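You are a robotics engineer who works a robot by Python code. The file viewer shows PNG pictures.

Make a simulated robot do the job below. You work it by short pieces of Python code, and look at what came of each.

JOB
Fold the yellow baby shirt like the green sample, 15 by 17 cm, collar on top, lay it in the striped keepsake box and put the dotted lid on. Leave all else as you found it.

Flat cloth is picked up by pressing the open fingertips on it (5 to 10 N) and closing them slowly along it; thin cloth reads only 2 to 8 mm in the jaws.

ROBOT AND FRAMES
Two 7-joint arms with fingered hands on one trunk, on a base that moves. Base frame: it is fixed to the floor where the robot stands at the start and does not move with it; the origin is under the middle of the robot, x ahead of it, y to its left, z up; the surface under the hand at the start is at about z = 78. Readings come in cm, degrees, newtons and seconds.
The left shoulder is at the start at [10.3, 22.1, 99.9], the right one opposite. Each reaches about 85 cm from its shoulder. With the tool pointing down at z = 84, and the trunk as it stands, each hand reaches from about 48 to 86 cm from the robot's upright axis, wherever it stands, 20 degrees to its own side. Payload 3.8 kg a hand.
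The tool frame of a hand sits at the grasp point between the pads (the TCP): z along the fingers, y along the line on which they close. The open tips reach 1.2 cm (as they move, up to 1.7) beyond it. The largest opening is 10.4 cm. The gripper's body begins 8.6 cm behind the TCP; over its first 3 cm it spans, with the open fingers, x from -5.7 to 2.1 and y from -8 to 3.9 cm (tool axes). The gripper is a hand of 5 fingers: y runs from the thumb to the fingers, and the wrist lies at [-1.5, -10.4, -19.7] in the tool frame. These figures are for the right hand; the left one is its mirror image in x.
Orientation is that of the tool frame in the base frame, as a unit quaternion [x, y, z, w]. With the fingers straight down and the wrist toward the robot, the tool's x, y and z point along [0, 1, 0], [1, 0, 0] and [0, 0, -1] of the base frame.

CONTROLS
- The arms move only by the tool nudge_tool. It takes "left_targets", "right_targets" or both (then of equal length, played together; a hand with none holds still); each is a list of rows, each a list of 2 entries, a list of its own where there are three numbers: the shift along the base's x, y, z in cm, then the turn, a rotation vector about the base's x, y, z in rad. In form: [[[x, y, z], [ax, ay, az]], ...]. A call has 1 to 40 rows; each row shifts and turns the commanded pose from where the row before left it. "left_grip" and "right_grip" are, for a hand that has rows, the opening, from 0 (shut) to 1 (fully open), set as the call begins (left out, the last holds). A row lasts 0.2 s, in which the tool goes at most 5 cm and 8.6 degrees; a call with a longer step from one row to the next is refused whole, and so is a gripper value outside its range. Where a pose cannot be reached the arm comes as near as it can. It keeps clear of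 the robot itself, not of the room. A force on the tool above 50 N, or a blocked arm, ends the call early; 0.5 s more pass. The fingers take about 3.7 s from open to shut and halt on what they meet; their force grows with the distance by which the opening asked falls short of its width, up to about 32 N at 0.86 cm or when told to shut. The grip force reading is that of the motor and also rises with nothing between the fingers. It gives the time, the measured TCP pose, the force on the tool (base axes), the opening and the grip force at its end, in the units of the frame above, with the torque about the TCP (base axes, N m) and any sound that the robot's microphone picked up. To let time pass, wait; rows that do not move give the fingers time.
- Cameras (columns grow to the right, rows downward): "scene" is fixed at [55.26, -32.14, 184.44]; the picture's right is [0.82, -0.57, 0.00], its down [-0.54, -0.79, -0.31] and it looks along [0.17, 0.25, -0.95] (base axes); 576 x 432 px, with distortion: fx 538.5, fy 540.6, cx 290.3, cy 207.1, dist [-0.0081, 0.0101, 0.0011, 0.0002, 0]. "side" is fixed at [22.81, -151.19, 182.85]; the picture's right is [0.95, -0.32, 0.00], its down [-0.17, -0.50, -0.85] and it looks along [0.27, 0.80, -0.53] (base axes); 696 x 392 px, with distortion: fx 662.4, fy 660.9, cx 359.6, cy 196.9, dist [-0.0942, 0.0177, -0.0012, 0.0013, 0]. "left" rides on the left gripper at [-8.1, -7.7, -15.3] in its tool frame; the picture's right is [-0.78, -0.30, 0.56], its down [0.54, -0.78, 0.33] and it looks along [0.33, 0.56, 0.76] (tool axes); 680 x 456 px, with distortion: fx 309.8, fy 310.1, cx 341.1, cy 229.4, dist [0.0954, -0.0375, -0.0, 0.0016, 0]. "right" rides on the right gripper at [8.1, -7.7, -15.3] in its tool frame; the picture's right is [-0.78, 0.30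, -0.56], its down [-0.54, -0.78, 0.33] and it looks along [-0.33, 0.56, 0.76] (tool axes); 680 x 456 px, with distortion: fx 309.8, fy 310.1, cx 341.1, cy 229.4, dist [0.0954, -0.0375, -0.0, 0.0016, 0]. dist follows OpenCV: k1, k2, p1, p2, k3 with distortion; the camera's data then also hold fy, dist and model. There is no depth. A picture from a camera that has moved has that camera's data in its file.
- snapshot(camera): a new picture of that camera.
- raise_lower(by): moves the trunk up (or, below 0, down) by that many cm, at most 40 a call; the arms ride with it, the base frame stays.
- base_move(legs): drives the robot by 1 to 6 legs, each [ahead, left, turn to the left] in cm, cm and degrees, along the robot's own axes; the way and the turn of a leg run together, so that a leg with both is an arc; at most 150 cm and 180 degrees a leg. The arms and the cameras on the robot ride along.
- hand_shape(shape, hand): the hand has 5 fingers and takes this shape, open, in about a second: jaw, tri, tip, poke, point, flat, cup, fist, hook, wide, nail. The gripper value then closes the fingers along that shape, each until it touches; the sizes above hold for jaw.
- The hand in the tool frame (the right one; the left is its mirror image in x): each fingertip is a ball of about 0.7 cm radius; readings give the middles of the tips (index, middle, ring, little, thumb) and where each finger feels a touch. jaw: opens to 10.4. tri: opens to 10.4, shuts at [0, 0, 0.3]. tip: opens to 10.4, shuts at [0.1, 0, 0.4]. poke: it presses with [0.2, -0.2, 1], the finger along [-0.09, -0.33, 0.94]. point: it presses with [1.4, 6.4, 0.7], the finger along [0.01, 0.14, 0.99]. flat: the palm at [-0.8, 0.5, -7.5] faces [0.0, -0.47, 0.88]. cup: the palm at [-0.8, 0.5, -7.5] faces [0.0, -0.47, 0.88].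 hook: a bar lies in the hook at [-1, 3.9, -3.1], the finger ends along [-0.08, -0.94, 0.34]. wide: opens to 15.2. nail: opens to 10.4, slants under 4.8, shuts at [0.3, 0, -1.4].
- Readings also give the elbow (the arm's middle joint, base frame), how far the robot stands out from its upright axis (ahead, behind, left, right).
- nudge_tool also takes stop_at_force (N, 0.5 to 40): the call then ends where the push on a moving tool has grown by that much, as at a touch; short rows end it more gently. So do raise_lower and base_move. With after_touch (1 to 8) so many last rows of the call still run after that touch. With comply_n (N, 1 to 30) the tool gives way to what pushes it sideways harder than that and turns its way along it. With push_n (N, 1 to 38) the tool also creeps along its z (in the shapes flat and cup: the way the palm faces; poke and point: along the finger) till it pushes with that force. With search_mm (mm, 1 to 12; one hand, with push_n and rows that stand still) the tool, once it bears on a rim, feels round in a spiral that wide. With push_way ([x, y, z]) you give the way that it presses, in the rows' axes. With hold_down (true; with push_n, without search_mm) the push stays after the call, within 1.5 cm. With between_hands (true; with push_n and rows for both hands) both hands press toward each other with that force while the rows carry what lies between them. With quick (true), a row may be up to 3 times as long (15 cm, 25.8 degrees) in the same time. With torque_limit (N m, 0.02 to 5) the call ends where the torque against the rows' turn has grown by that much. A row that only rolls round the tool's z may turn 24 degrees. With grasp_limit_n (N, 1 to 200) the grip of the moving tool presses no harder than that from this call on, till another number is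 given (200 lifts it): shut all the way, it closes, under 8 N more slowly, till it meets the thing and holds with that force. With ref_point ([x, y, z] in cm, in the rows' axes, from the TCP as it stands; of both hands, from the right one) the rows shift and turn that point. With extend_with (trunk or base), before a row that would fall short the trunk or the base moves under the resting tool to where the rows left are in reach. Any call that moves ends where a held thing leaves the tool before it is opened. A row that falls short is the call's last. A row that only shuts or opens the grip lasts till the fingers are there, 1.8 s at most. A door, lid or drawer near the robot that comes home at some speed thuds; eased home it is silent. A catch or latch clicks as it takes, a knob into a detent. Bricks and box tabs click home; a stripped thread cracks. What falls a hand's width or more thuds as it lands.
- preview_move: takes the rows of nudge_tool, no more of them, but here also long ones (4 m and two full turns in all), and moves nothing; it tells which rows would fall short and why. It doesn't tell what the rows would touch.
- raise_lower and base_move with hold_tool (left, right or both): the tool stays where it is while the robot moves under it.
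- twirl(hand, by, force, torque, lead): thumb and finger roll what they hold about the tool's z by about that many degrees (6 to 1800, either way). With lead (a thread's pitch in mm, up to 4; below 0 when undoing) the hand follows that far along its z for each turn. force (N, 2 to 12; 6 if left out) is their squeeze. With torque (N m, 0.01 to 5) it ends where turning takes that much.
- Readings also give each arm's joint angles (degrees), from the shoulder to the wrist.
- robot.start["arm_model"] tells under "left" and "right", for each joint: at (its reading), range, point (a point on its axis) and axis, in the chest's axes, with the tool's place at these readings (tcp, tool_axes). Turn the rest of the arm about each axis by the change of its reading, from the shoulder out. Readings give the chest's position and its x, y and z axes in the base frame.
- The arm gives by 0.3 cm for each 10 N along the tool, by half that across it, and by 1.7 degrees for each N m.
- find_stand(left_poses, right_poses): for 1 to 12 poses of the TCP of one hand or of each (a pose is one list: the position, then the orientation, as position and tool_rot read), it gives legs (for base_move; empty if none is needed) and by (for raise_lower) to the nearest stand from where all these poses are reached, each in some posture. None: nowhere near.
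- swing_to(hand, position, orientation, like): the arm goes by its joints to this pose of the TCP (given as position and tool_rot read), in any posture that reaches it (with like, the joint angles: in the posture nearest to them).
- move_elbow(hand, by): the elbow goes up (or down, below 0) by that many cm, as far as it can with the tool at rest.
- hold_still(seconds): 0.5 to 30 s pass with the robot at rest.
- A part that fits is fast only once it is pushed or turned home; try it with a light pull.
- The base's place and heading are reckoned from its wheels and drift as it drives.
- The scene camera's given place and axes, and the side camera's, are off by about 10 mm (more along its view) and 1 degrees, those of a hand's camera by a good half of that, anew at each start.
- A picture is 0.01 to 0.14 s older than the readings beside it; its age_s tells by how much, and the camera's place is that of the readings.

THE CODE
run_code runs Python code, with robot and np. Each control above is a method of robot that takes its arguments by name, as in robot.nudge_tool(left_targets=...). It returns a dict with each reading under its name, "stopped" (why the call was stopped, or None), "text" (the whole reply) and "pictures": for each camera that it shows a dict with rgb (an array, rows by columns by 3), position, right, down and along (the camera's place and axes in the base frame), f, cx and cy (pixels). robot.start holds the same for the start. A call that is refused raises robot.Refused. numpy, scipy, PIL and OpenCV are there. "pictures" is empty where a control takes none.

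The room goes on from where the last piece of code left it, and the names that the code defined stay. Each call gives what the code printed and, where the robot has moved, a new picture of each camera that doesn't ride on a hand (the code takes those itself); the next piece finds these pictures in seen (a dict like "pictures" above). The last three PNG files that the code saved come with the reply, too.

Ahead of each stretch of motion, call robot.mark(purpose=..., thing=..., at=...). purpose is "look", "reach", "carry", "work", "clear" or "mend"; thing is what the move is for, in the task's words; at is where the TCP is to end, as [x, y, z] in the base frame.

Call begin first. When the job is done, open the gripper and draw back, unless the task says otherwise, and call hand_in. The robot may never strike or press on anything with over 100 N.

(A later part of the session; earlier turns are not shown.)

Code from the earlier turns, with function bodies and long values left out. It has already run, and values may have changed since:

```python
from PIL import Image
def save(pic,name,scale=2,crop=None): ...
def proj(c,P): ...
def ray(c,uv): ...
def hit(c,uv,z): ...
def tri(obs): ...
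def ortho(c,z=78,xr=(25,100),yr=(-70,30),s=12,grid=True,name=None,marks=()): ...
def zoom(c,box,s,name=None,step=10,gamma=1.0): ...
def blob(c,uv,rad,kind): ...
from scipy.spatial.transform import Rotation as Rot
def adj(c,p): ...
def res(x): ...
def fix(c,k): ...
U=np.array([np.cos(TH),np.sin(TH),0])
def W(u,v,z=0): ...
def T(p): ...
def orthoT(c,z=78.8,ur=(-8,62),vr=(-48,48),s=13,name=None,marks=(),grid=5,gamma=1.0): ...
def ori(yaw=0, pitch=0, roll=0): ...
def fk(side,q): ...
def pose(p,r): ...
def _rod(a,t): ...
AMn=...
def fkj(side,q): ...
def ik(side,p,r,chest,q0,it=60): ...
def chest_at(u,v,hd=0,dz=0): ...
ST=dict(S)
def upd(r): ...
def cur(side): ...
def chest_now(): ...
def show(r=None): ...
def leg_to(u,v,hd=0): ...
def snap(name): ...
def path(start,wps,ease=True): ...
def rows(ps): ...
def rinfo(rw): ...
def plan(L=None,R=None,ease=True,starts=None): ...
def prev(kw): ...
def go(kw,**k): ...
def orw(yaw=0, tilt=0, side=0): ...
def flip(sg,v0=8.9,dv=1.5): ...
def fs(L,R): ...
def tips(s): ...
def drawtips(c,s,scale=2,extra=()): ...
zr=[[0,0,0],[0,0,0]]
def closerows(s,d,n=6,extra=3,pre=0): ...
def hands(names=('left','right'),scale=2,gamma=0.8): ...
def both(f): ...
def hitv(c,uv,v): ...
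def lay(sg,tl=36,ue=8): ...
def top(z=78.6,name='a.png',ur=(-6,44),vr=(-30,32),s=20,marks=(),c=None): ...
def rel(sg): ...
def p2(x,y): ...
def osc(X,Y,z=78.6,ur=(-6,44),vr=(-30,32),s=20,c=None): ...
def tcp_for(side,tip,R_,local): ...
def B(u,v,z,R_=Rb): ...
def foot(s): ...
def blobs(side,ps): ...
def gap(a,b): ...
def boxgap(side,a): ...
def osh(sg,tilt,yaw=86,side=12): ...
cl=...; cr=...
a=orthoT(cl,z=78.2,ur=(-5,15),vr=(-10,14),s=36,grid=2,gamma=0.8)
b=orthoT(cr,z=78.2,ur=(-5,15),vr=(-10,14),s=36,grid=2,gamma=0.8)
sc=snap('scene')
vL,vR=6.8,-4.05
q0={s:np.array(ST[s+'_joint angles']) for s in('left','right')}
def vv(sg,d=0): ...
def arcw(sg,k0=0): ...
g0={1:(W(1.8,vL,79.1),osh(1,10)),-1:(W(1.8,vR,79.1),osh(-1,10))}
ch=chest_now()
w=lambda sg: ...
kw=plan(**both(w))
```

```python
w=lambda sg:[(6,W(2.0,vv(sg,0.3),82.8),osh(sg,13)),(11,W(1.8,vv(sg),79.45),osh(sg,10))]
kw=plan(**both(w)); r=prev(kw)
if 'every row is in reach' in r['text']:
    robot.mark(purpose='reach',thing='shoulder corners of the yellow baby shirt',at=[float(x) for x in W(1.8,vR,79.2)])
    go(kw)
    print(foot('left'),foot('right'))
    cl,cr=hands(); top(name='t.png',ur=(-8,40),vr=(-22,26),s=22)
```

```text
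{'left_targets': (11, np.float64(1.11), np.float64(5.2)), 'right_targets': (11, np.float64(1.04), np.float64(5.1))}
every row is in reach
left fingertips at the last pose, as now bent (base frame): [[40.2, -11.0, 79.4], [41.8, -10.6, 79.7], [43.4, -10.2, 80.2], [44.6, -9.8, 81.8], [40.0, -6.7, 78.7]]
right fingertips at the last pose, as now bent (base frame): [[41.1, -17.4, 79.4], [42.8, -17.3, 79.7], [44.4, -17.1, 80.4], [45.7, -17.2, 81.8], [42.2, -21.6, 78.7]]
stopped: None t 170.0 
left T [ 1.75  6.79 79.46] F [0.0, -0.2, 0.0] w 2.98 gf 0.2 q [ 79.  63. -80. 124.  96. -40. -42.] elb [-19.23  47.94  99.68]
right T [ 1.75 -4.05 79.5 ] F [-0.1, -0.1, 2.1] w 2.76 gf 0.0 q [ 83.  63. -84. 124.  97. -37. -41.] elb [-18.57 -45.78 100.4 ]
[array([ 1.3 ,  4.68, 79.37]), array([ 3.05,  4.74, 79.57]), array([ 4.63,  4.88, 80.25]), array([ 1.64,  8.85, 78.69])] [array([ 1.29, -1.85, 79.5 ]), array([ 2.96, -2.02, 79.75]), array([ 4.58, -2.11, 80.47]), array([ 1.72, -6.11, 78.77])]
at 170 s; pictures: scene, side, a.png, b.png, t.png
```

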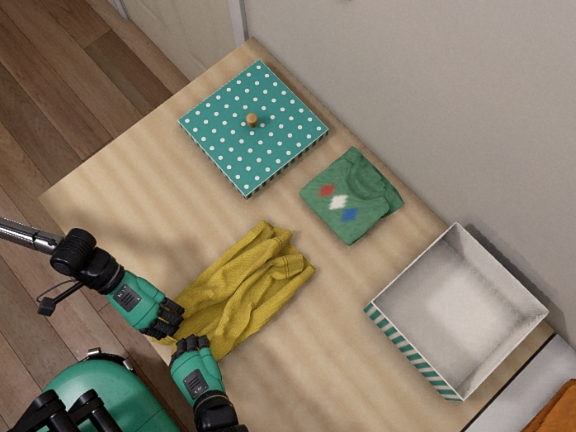

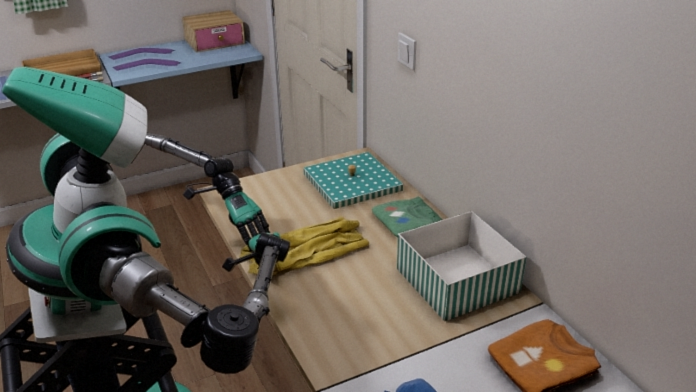

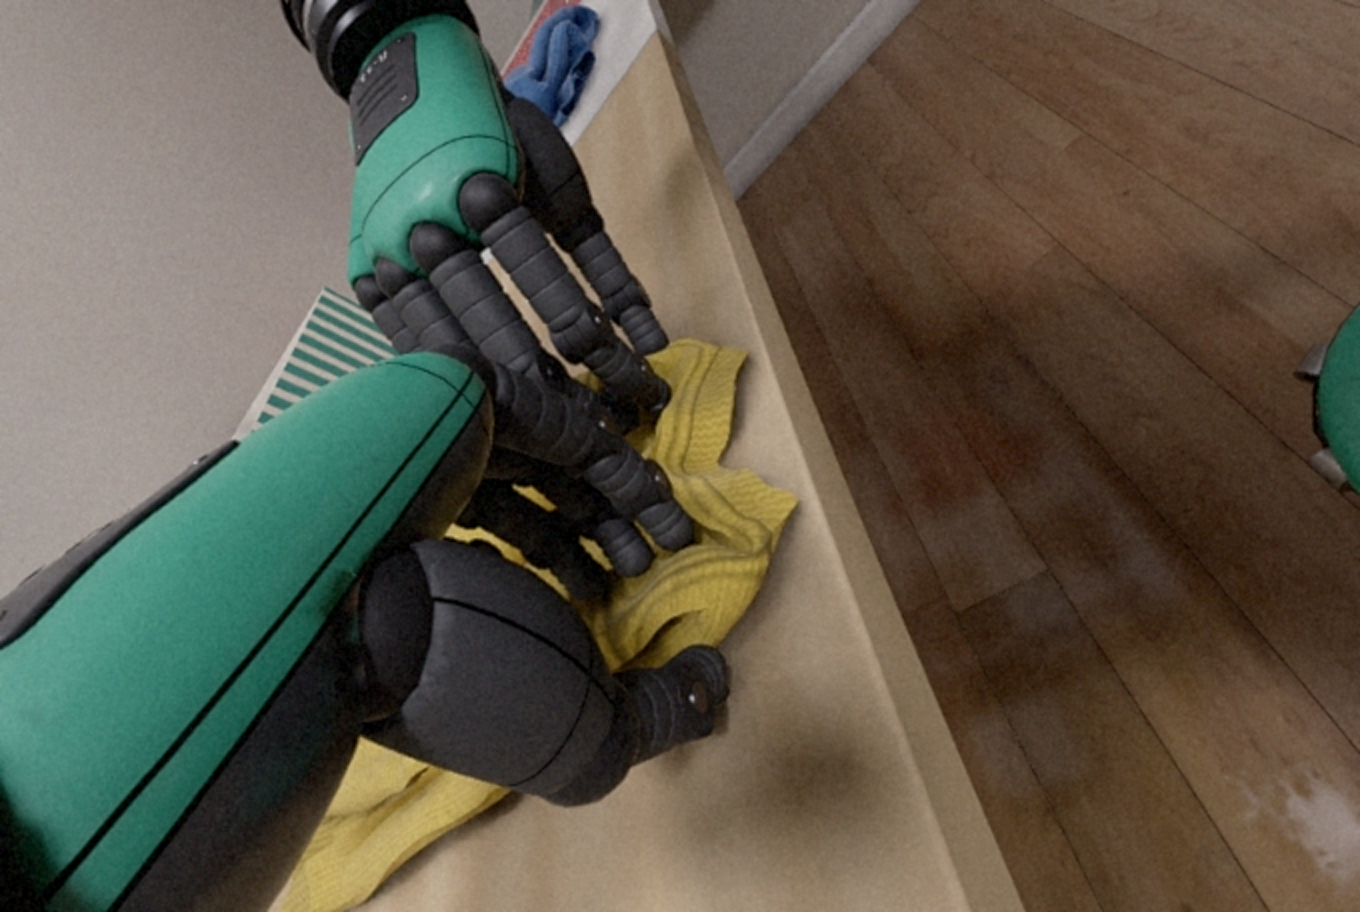

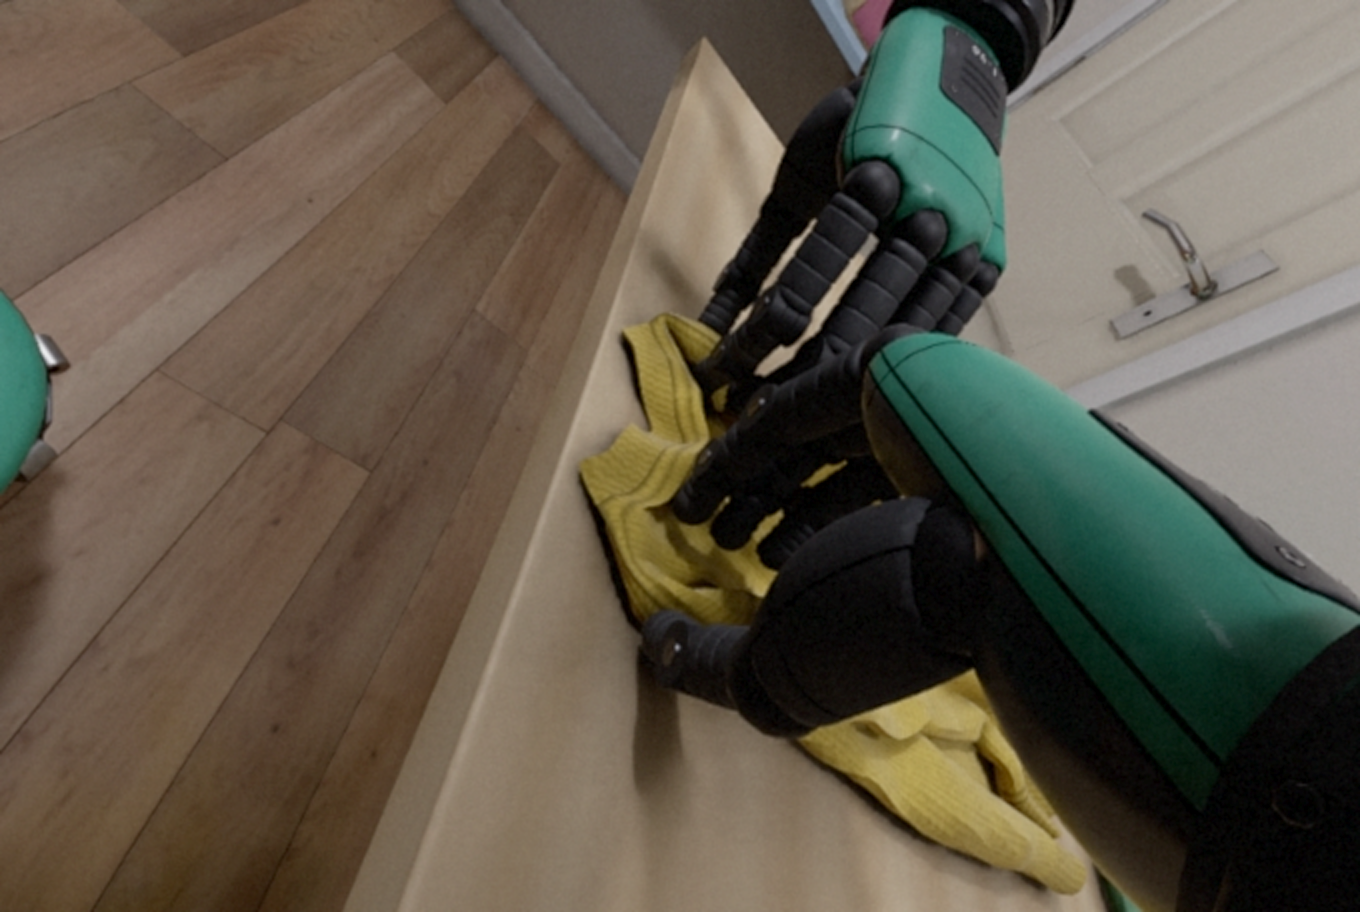

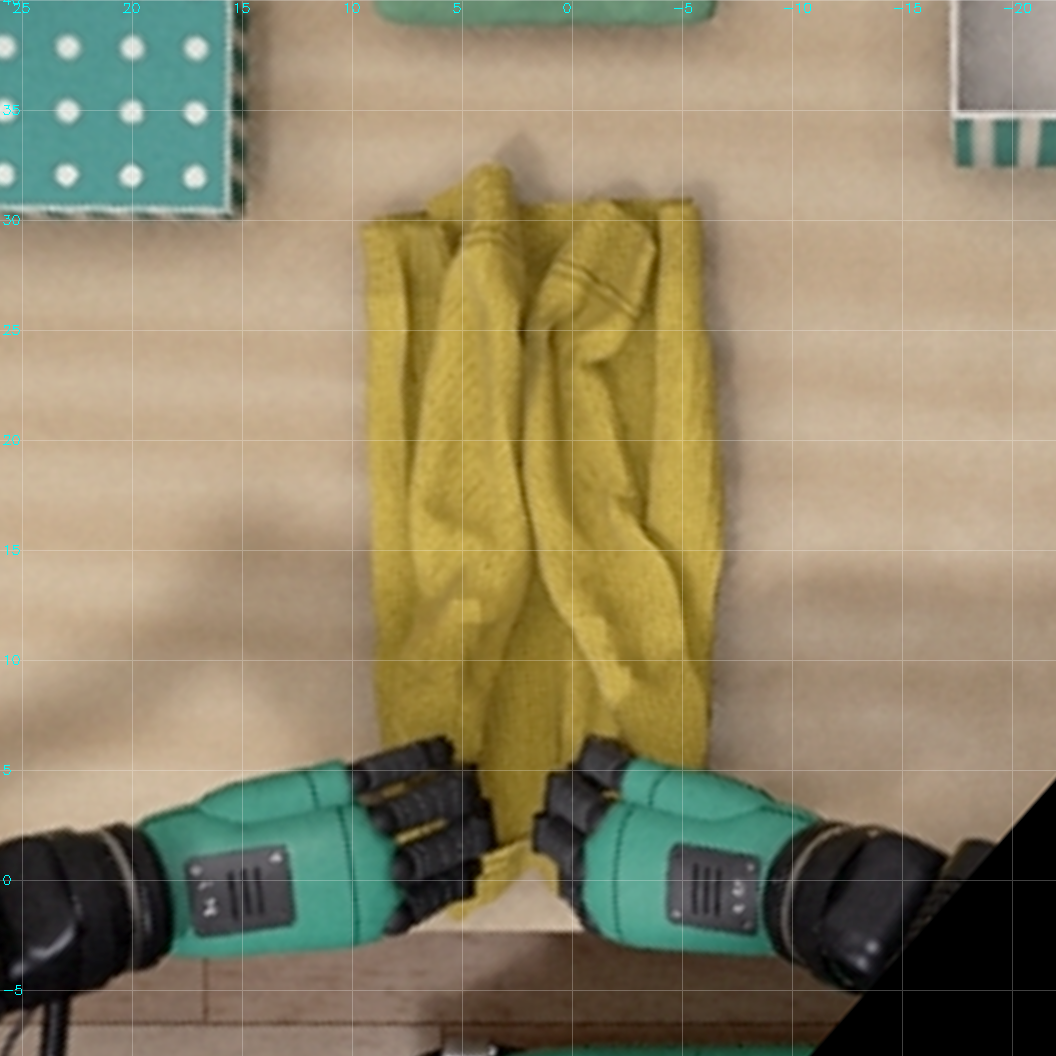

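```python
robot.mark(purpose='reach',thing='shoulder corners of the yellow baby shirt',at=[float(x) for x in W(1.8,vR,79.1)])
go(dict(left_targets=[zr]*4,right_targets=[zr]*4),push_n=6,push_way=[0,0,-1])
go(dict(left_targets=[zr]*7,right_targets=[zr]*7),push_n=6,push_way=[0,0,-1],left_grip=0,right_grip=0)
print(foot('left'),foot('right'))
cl,cr=hands()
```

```text
stopped: None t 171.0 
left T [ 1.7   6.84 79.33] F [-1.0, 1.8, 8.6] w 2.76 gf 0.1 q [ 79.  63. -80. 124.  96. -40. -42.] elb [-19.25  47.85  99.59]
right T [ 1.69 -4.1  79.44] F [0.4, -1.4, 6.1] w 2.78 gf 0.1 q [ 83.  63. -84. 124.  96. -37. -41.] elb [-18.67 -45.76 100.31]
stopped: None t 175.0 
left T [ 1.8   6.81 78.98] F [0.2, 0.2, 6.6] w 0.0 gf 32.7 q [ 78.  63. -80. 123.  96. -39. -42.] elb [-19.34  47.86  99.4 ]
right T [ 1.69 -4.03 78.93] F [-0.4, 0.5, 5.7] w 0.0 gf 32.1 q [ 82.  63. -84. 123.  96. -37. -42.] elb [-18.65 -45.67 100.1 ]
[array([ 1.17,  6.28, 78.5 ]), array([ 3.2 ,  6.23, 78.75]), array([ 4.53,  6.9 , 79.26]), array([ 2.06,  7.08, 78.51])] [array([ 1.1 , -4.23, 78.56]), array([ 3.09, -3.23, 78.69]), array([ 4.37, -4.23, 79.28]), array([ 2.08, -3.81, 79.06])]
at 177 s; pictures: scene, side, a.png, b.png
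```

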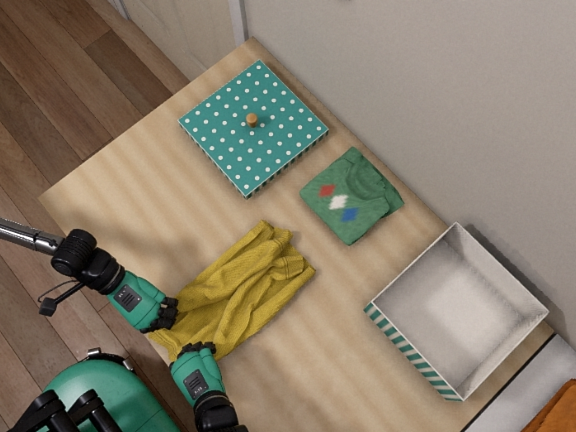

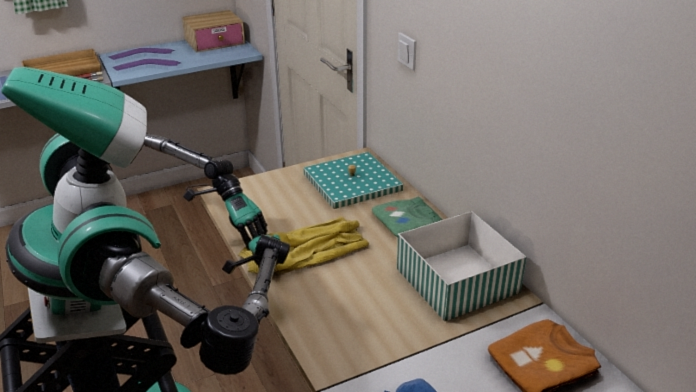

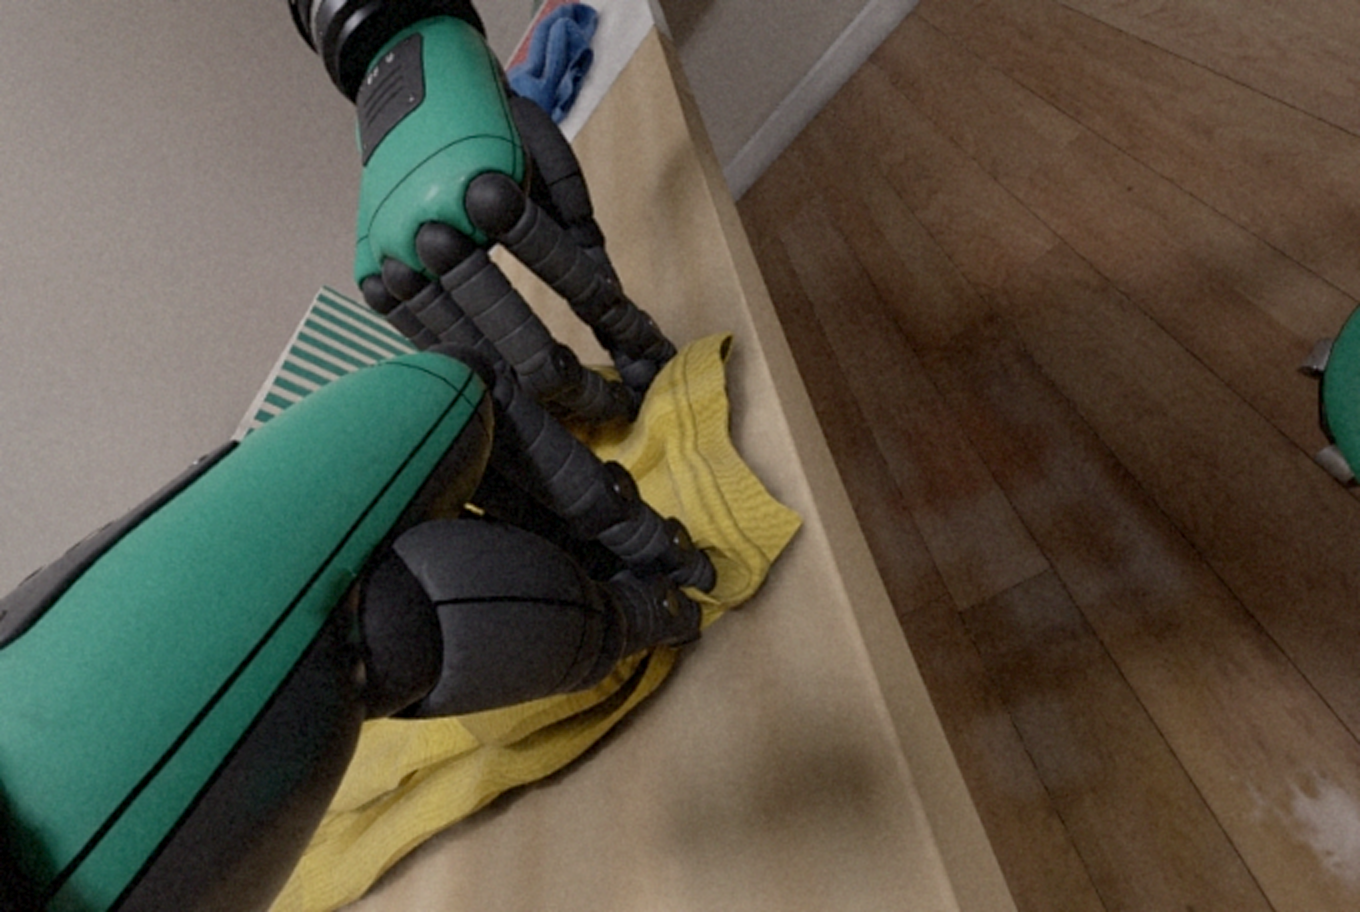

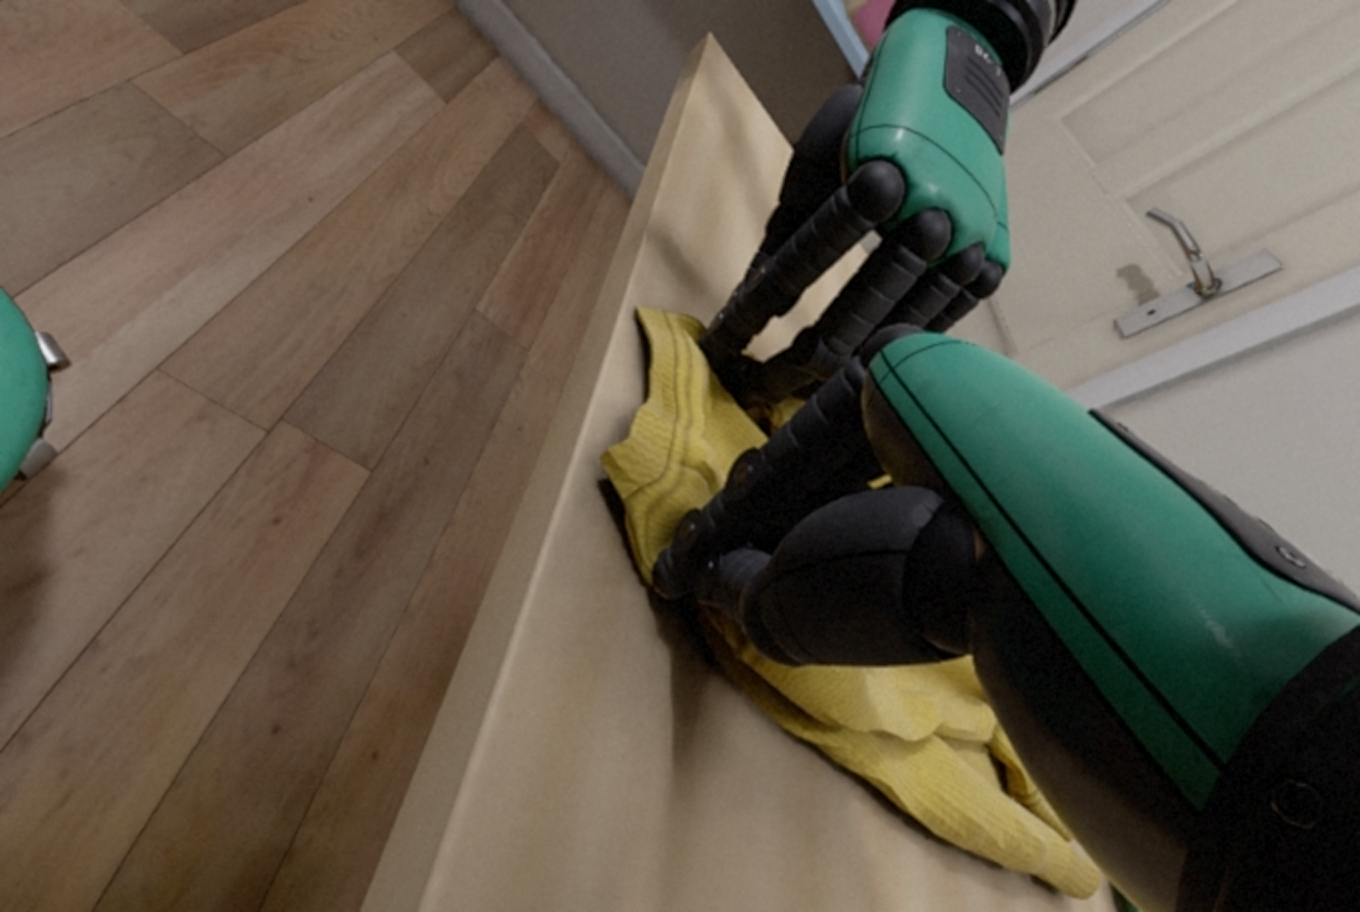

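```python
def lean(sg,a): return Rot.from_rotvec(U*np.radians(-sg*a))
# sign check: the lean must raise the wrist
for sg,s in((1,'left'),(-1,'right')):
    r0=osh(sg,-90,yaw=90,side=80); wloc=[1.5*sg,-10.4,-19.7]
    print(s,r0.apply(wloc)[2].round(1),(lean(sg,10)*r0).apply(wloc)[2].round(1))
ARC=[(4,2.4,82.2,-3,18,0,0),(9,4.6,86.3,-33,34,0,2),(14,8.5,89.6,-63,56,0.1,7),(19,13.5,91.0,-93,80,0.2,9),(24,18.7,90.2,-121,98,0.3,5),(29,22.8,87.7,-146,108,0.4,1),(34,25.3,85.0,-165,114,0.5,0)]
sgn=1 if (lean(1,10)*osh(1,-90,yaw=90,side=80)).apply([1.5,-10.4,-19.7])[2]>osh(1,-90,yaw=90,side=80).apply([1.5,-10.4,-19.7])[2] else -1
def arcw(sg,A=ARC,k0=0): return [(k+k0,W(u,vv(sg,d),z),lean(sg,sgn*l)*osh(sg,t,yaw=90,side=s)) for k,u,z,t,s,d,l in A]
kwall=plan(**both(arcw)); r=prev(kwall)
kw={k:v[:16] for k,v in kwall.items()}
for s,sg in(('left',1),('right',-1)):
    q=np.array(ST[s+'_joint angles']); o=[]
    for p,r_ in path(cur(s),arcw(sg))[2::3]:
        q,e,pts=ik(s,p,r_,chest_now(),q,it=40); o.append((np.round(T(pts[3])).tolist(),round(pts[5][2])))
    print(o)
if 'every row is in reach' in r['text']:
    robot.mark(purpose='work',thing='fold the collar half of the yellow baby shirt over',at=[float(x) for x in W(25.3,vv(-1,0.5),85)])
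    go(kw)
    cl,cr=hands()
```

```text
left -1.5 -5.2
right -1.5 -5.2
{'left_targets': (34, np.float64(1.09), np.float64(7.9)), 'right_targets': (34, np.float64(1.1), np.float64(7.9))}
every row is in reach
left fingertips at the last pose, as now bent (base frame): [[64.3, -4.9, 84.3], [62.5, -5.3, 83.7], [60.8, -5.3, 84.0], [59.1, -4.3, 84.0], [63.3, -5.3, 84.9]]
right fingertips at the last pose, as now bent (base frame): [[65.7, -16.1, 85.1], [64.3, -16.3, 83.4], [62.6, -16.9, 84.0], [61.2, -18.3, 84.0], [65.0, -16.7, 84.3]]
[([-19.0, 47.0, 99.0], 97), ([-18.0, 46.0, 96.0], 98), ([-18.0, 42.0, 90.0], 96), ([-18.0, 38.0, 86.0], 94), ([-20.0, 36.0, 84.0], 92), ([-22.0, 37.0, 83.0], 92), ([-23.0, 39.0, 84.0], 94), ([-21.0, 40.0, 85.0], 96), ([-18.0, 38.0, 86.0], 99), ([-15.0, 36.0, 88.0], 100), ([-11.0, 35.0, 92.0], 101)]
[([-18.0, -45.0, 99.0], 97), ([-17.0, -43.0, 96.0], 98), ([-17.0, -39.0, 90.0], 96), ([-18.0, -36.0, 86.0], 94), ([-20.0, -34.0, 84.0], 92), ([-22.0, -35.0, 83.0], 92), ([-23.0, -37.0, 84.0], 94), ([-21.0, -38.0, 85.0], 96), ([-18.0, -36.0, 86.0], 99), ([-14.0, -34.0, 88.0], 100), ([-11.0, -32.0, 92.0], 101)]
stopped: None t 180.4 
left T [10.39  6.98 90.11] F [0.0, 0.8, -0.4] w 0.0 gf 14.2 q [ 53.  52. -46.  96. 142. -46.  -8.] elb [-19.7   44.69  91.8 ]
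right T [10.43 -4.19 90.15] F [-0.3, 1.0, 0.0] w 0.0 gf 14.8 q [ 56.  52. -50.  97. 143. -44.  -9.] elb [-19.14 -42.76  92.4 ]
at 181 s; pictures: scene, side, a.png, b.png
```

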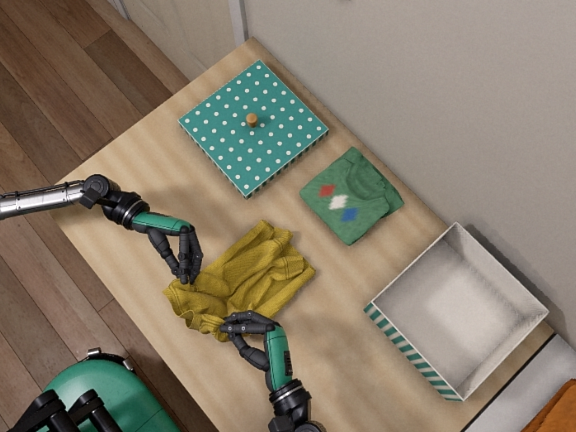

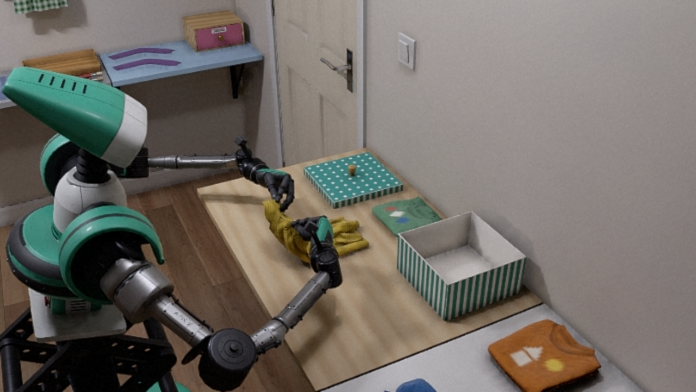

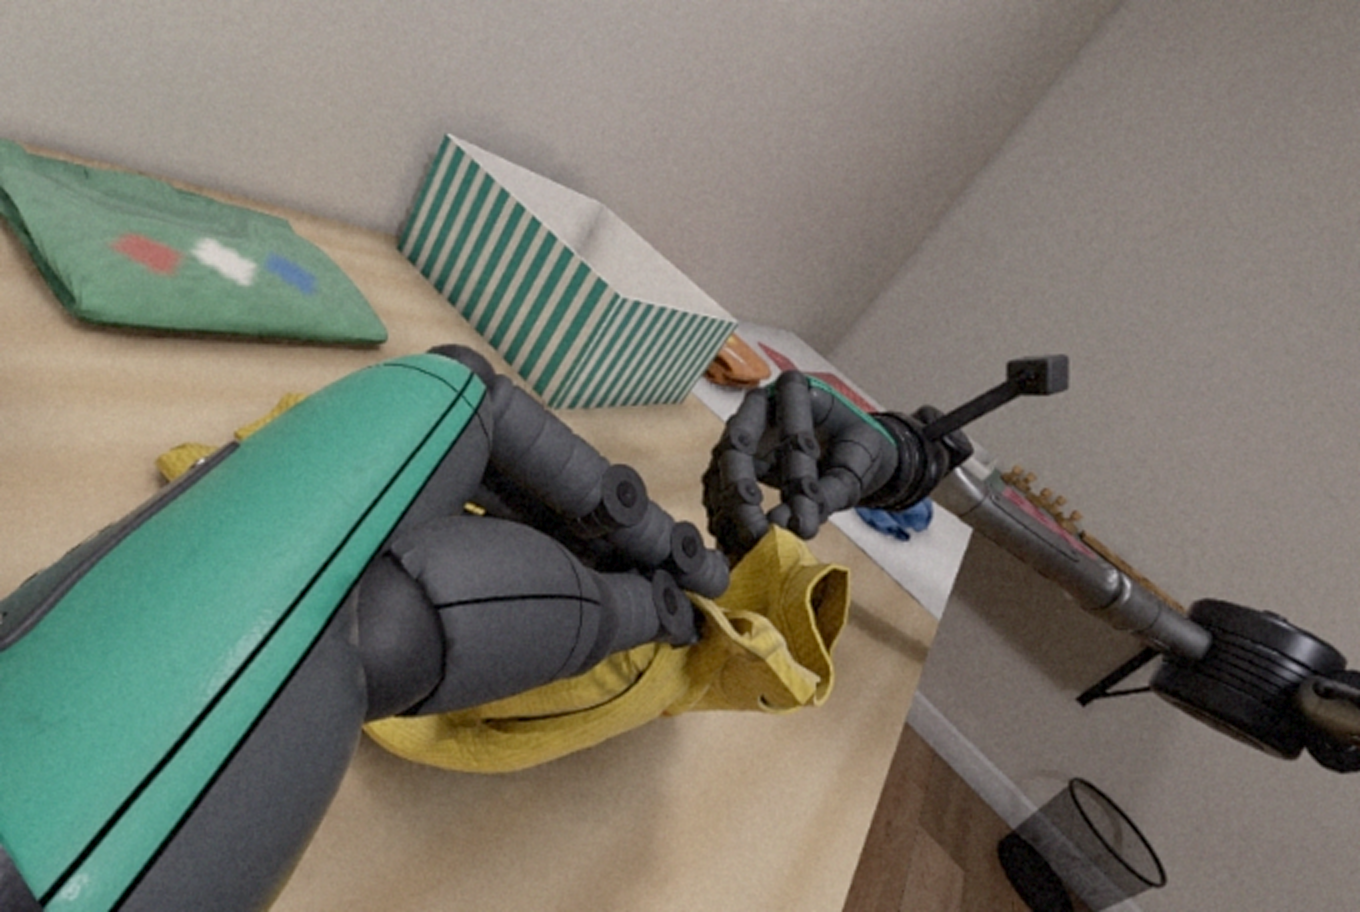

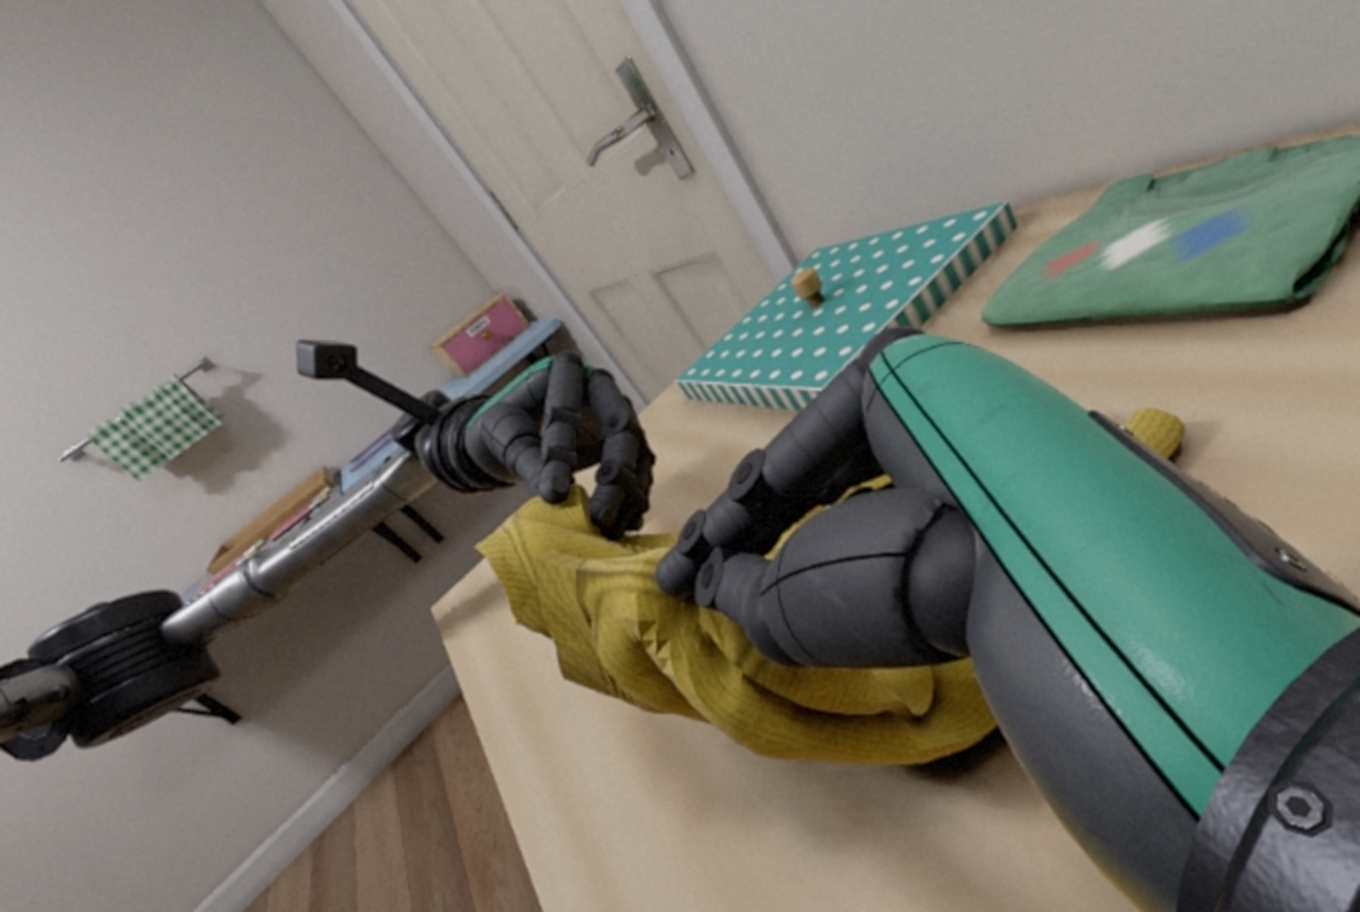

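```python
sc=snap('scene'); sd=snap('side')
zoom(sc,(140,200,330,370),6,'a.png',gamma=0.8); zoom(sd,(240,160,390,290),7,'b.png',gamma=0.8)
orthoT(sc,z=87,ur=(-4,36),vr=(-18,22),s=24,grid=2,gamma=0.8,name='c.png',marks=[T(cur('left')[0]),T(cur('right')[0])])
print(foot('left'),foot('right'))
```

```text
[array([10.15,  6.36, 91.15]), array([10.98,  6.3 , 88.81]), array([11.07,  7.18, 87.46]), array([ 9.95,  6.78, 89.75])] [array([ 9.97, -4.03, 90.46]), array([11.11, -3.39, 88.93]), array([11.04, -4.53, 87.53]), array([10.78, -4.12, 89.72])]
at 181 s; pictures: a.png, b.png, c.png
```

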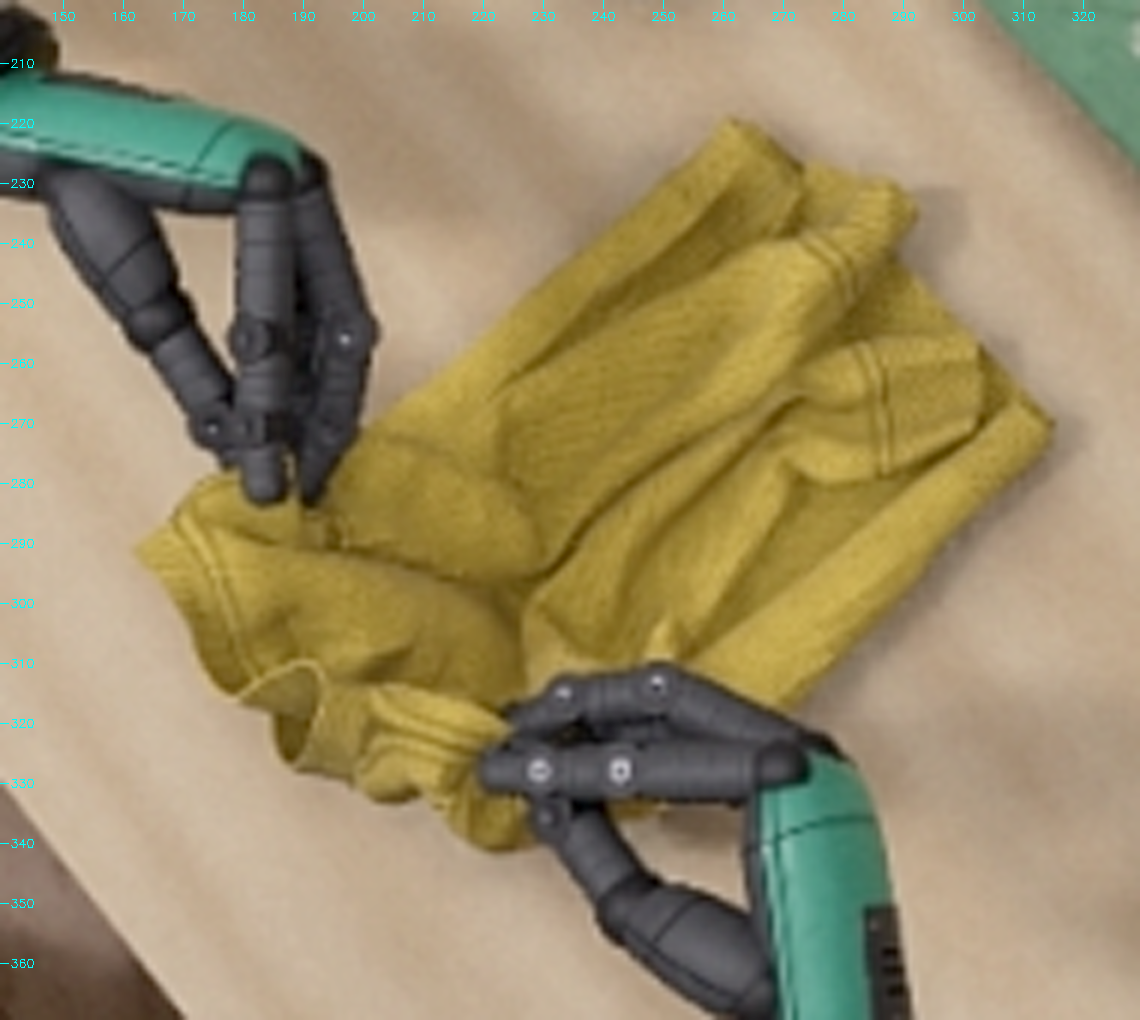

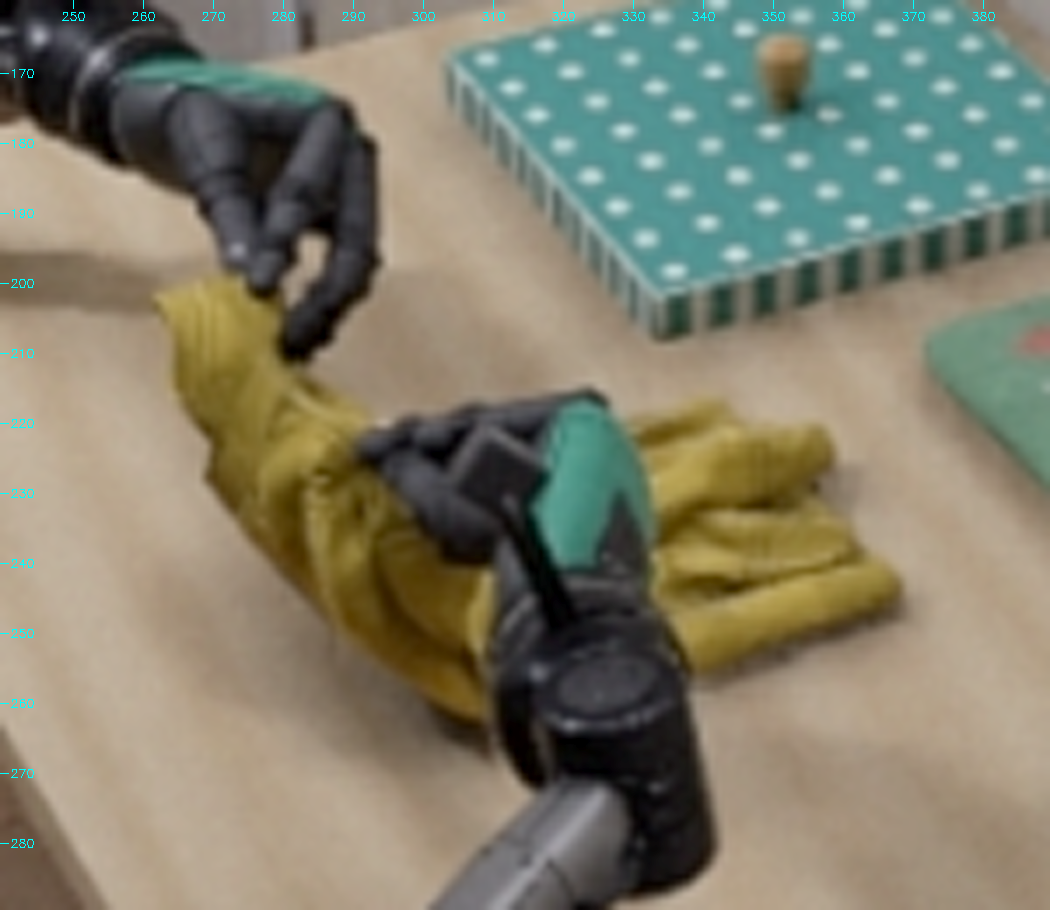

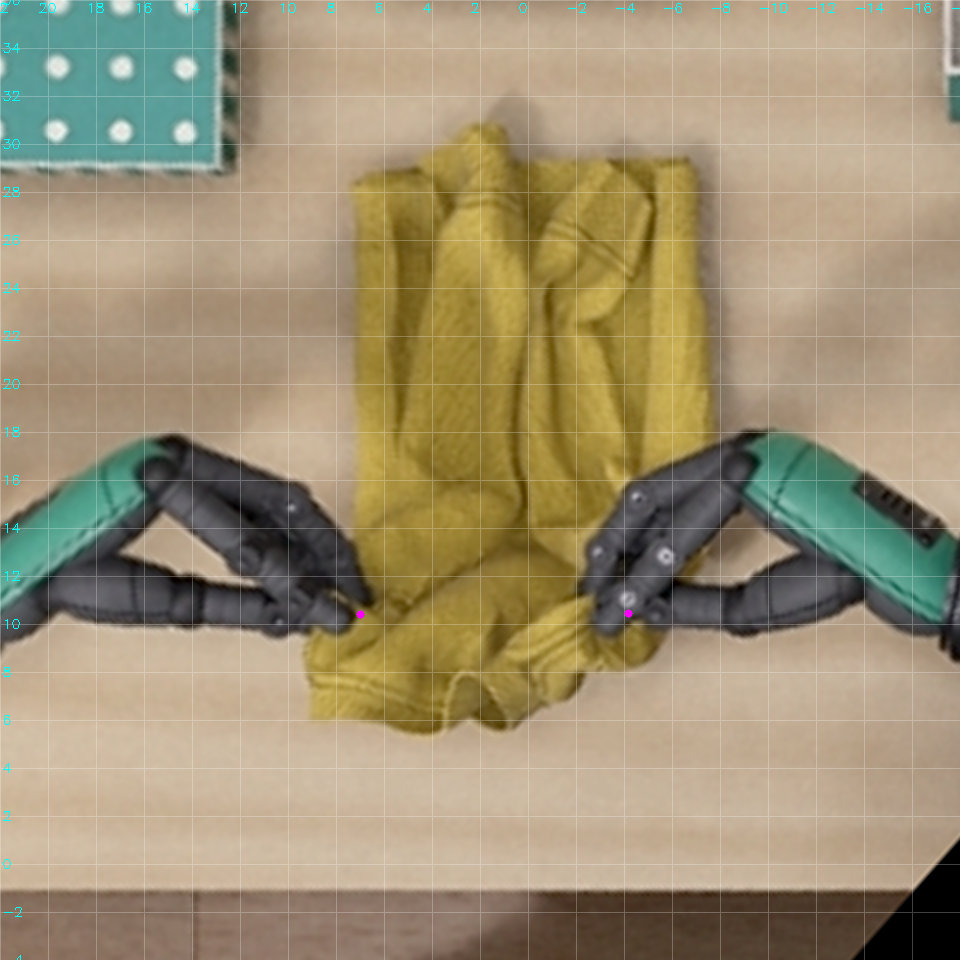

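```python
ARC2=[(4,14.0,91.2,-96,82,(0.8,1.1),9),(9,19.3,90.7,-124,99,(1.3,1.8),5),(14,23.3,88.4,-147,108,(1.4,2.0),1),(18,25.5,86.0,-162,113,(1.4,2.0),0)]
def arc2(sg,A=None): return [(k,W(u,vv(sg,d[0 if sg>0 else 1]),z),lean(sg,sgn*l)*osh(sg,t,yaw=90,side=s)) for k,u,z,t,s,d,l in (A or ARC2)]
kw=plan(**both(arc2)); r=prev(kw)
print([round(boxgap('right',x),1) for x in path(cur('right'),arc2(-1))][-5:])
if 'every row is in reach' in r['text'] and rinfo(kw['right_targets'])[2]<8.6:
    robot.mark(purpose='work',thing='fold the collar half of the yellow baby shirt over',at=[float(x) for x in W(25.5,vv(-1,2),86)])
    go(kw)
    cl,cr=hands(); top(name='t.png',z=82,ur=(2,42),vr=(-18,22),s=24)
```

```text
{'left_targets': (18, np.float64(1.26), np.float64(8.7)), 'right_targets': (18, np.float64(1.26), np.float64(8.7))}
every row is in reach
left fingertips at the last pose, as now bent (base frame): [[64.7, -4.0, 86.0], [62.6, -4.4, 84.8], [61.0, -4.3, 85.1], [59.2, -3.3, 85.0], [63.4, -4.4, 86.1]]
right fingertips at the last pose, as now bent (base frame): [[66.0, -17.6, 86.2], [64.8, -17.7, 84.5], [63.0, -18.4, 85.0], [61.7, -19.8, 85.0], [65.3, -18.1, 85.5]]
[np.float64(7.3), np.float64(6.6), np.float64(5.8), np.float64(5.3), np.float64(5.0)]
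at 181 s; pictures: scene, side
```

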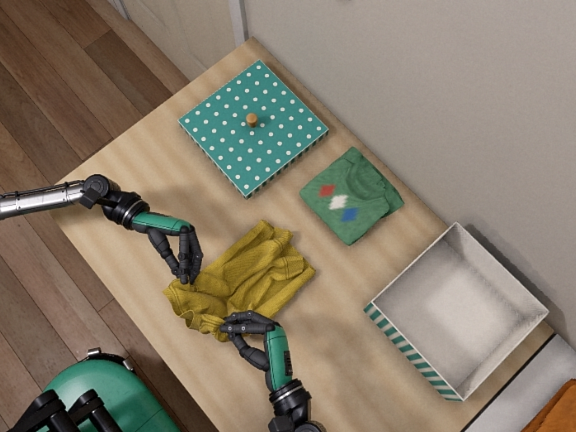

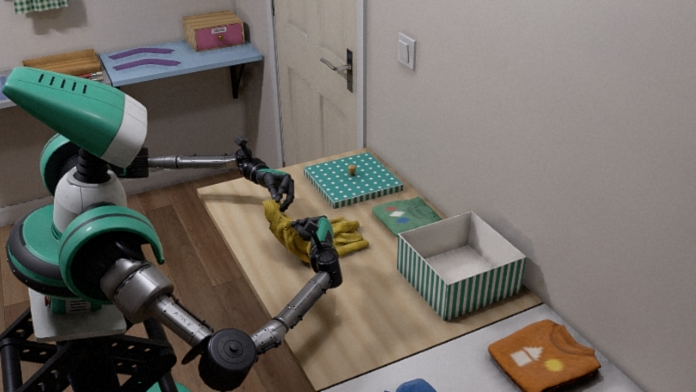

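```python
ARC2=[(k+1,)+tuple(x) for k,*x in ARC2]
kw=plan(**both(arc2)); r=prev(kw)
if 'every row is in reach' in r['text'] and max(rinfo(kw['right_targets'])[2],rinfo(kw['left_targets'])[2])<8.6:
    robot.mark(purpose='work',thing='fold the collar half of the yellow baby shirt over',at=[float(x) for x in W(25.5,vv(-1,2),86)])
    go(kw)
    cl,cr=hands(); top(name='t.png',z=82,ur=(2,42),vr=(-18,22),s=24)
```

```text
{'left_targets': (19, np.float64(1.15), np.float64(7.0)), 'right_targets': (19, np.float64(1.16), np.float64(7.0))}
every row is in reach
left fingertips at the last pose, as now bent (base frame): [[64.8, -4.0, 86.0], [62.7, -4.4, 84.8], [61.0, -4.4, 85.1], [59.2, -3.4, 85.0], [63.4, -4.4, 86.1]]
right fingertips at the last pose, as now bent (base frame): [[65.9, -17.6, 86.2], [64.8, -17.7, 84.5], [63.0, -18.4, 85.0], [61.7, -19.8, 85.0], [65.3, -18.1, 85.5]]
stopped: None t 185.5 
left T [25.62  8.24 86.03] F [0.7, -0.2, -0.2] w 0.0 gf 14.7 q [ 110.   38. -105.   76.  116.  -50.  113.] elb [ -9.03  39.02 107.5 ]
right T [25.55 -6.03 85.97] F [-0.1, 0.5, 0.5] w 0.0 gf 31.7 q [ 119.   35. -121.   76.  131.  -43.  107.] elb [ -8.68 -35.82 111.2 ]
at 188 s; pictures: scene, side, a.png, b.png, t.png
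```

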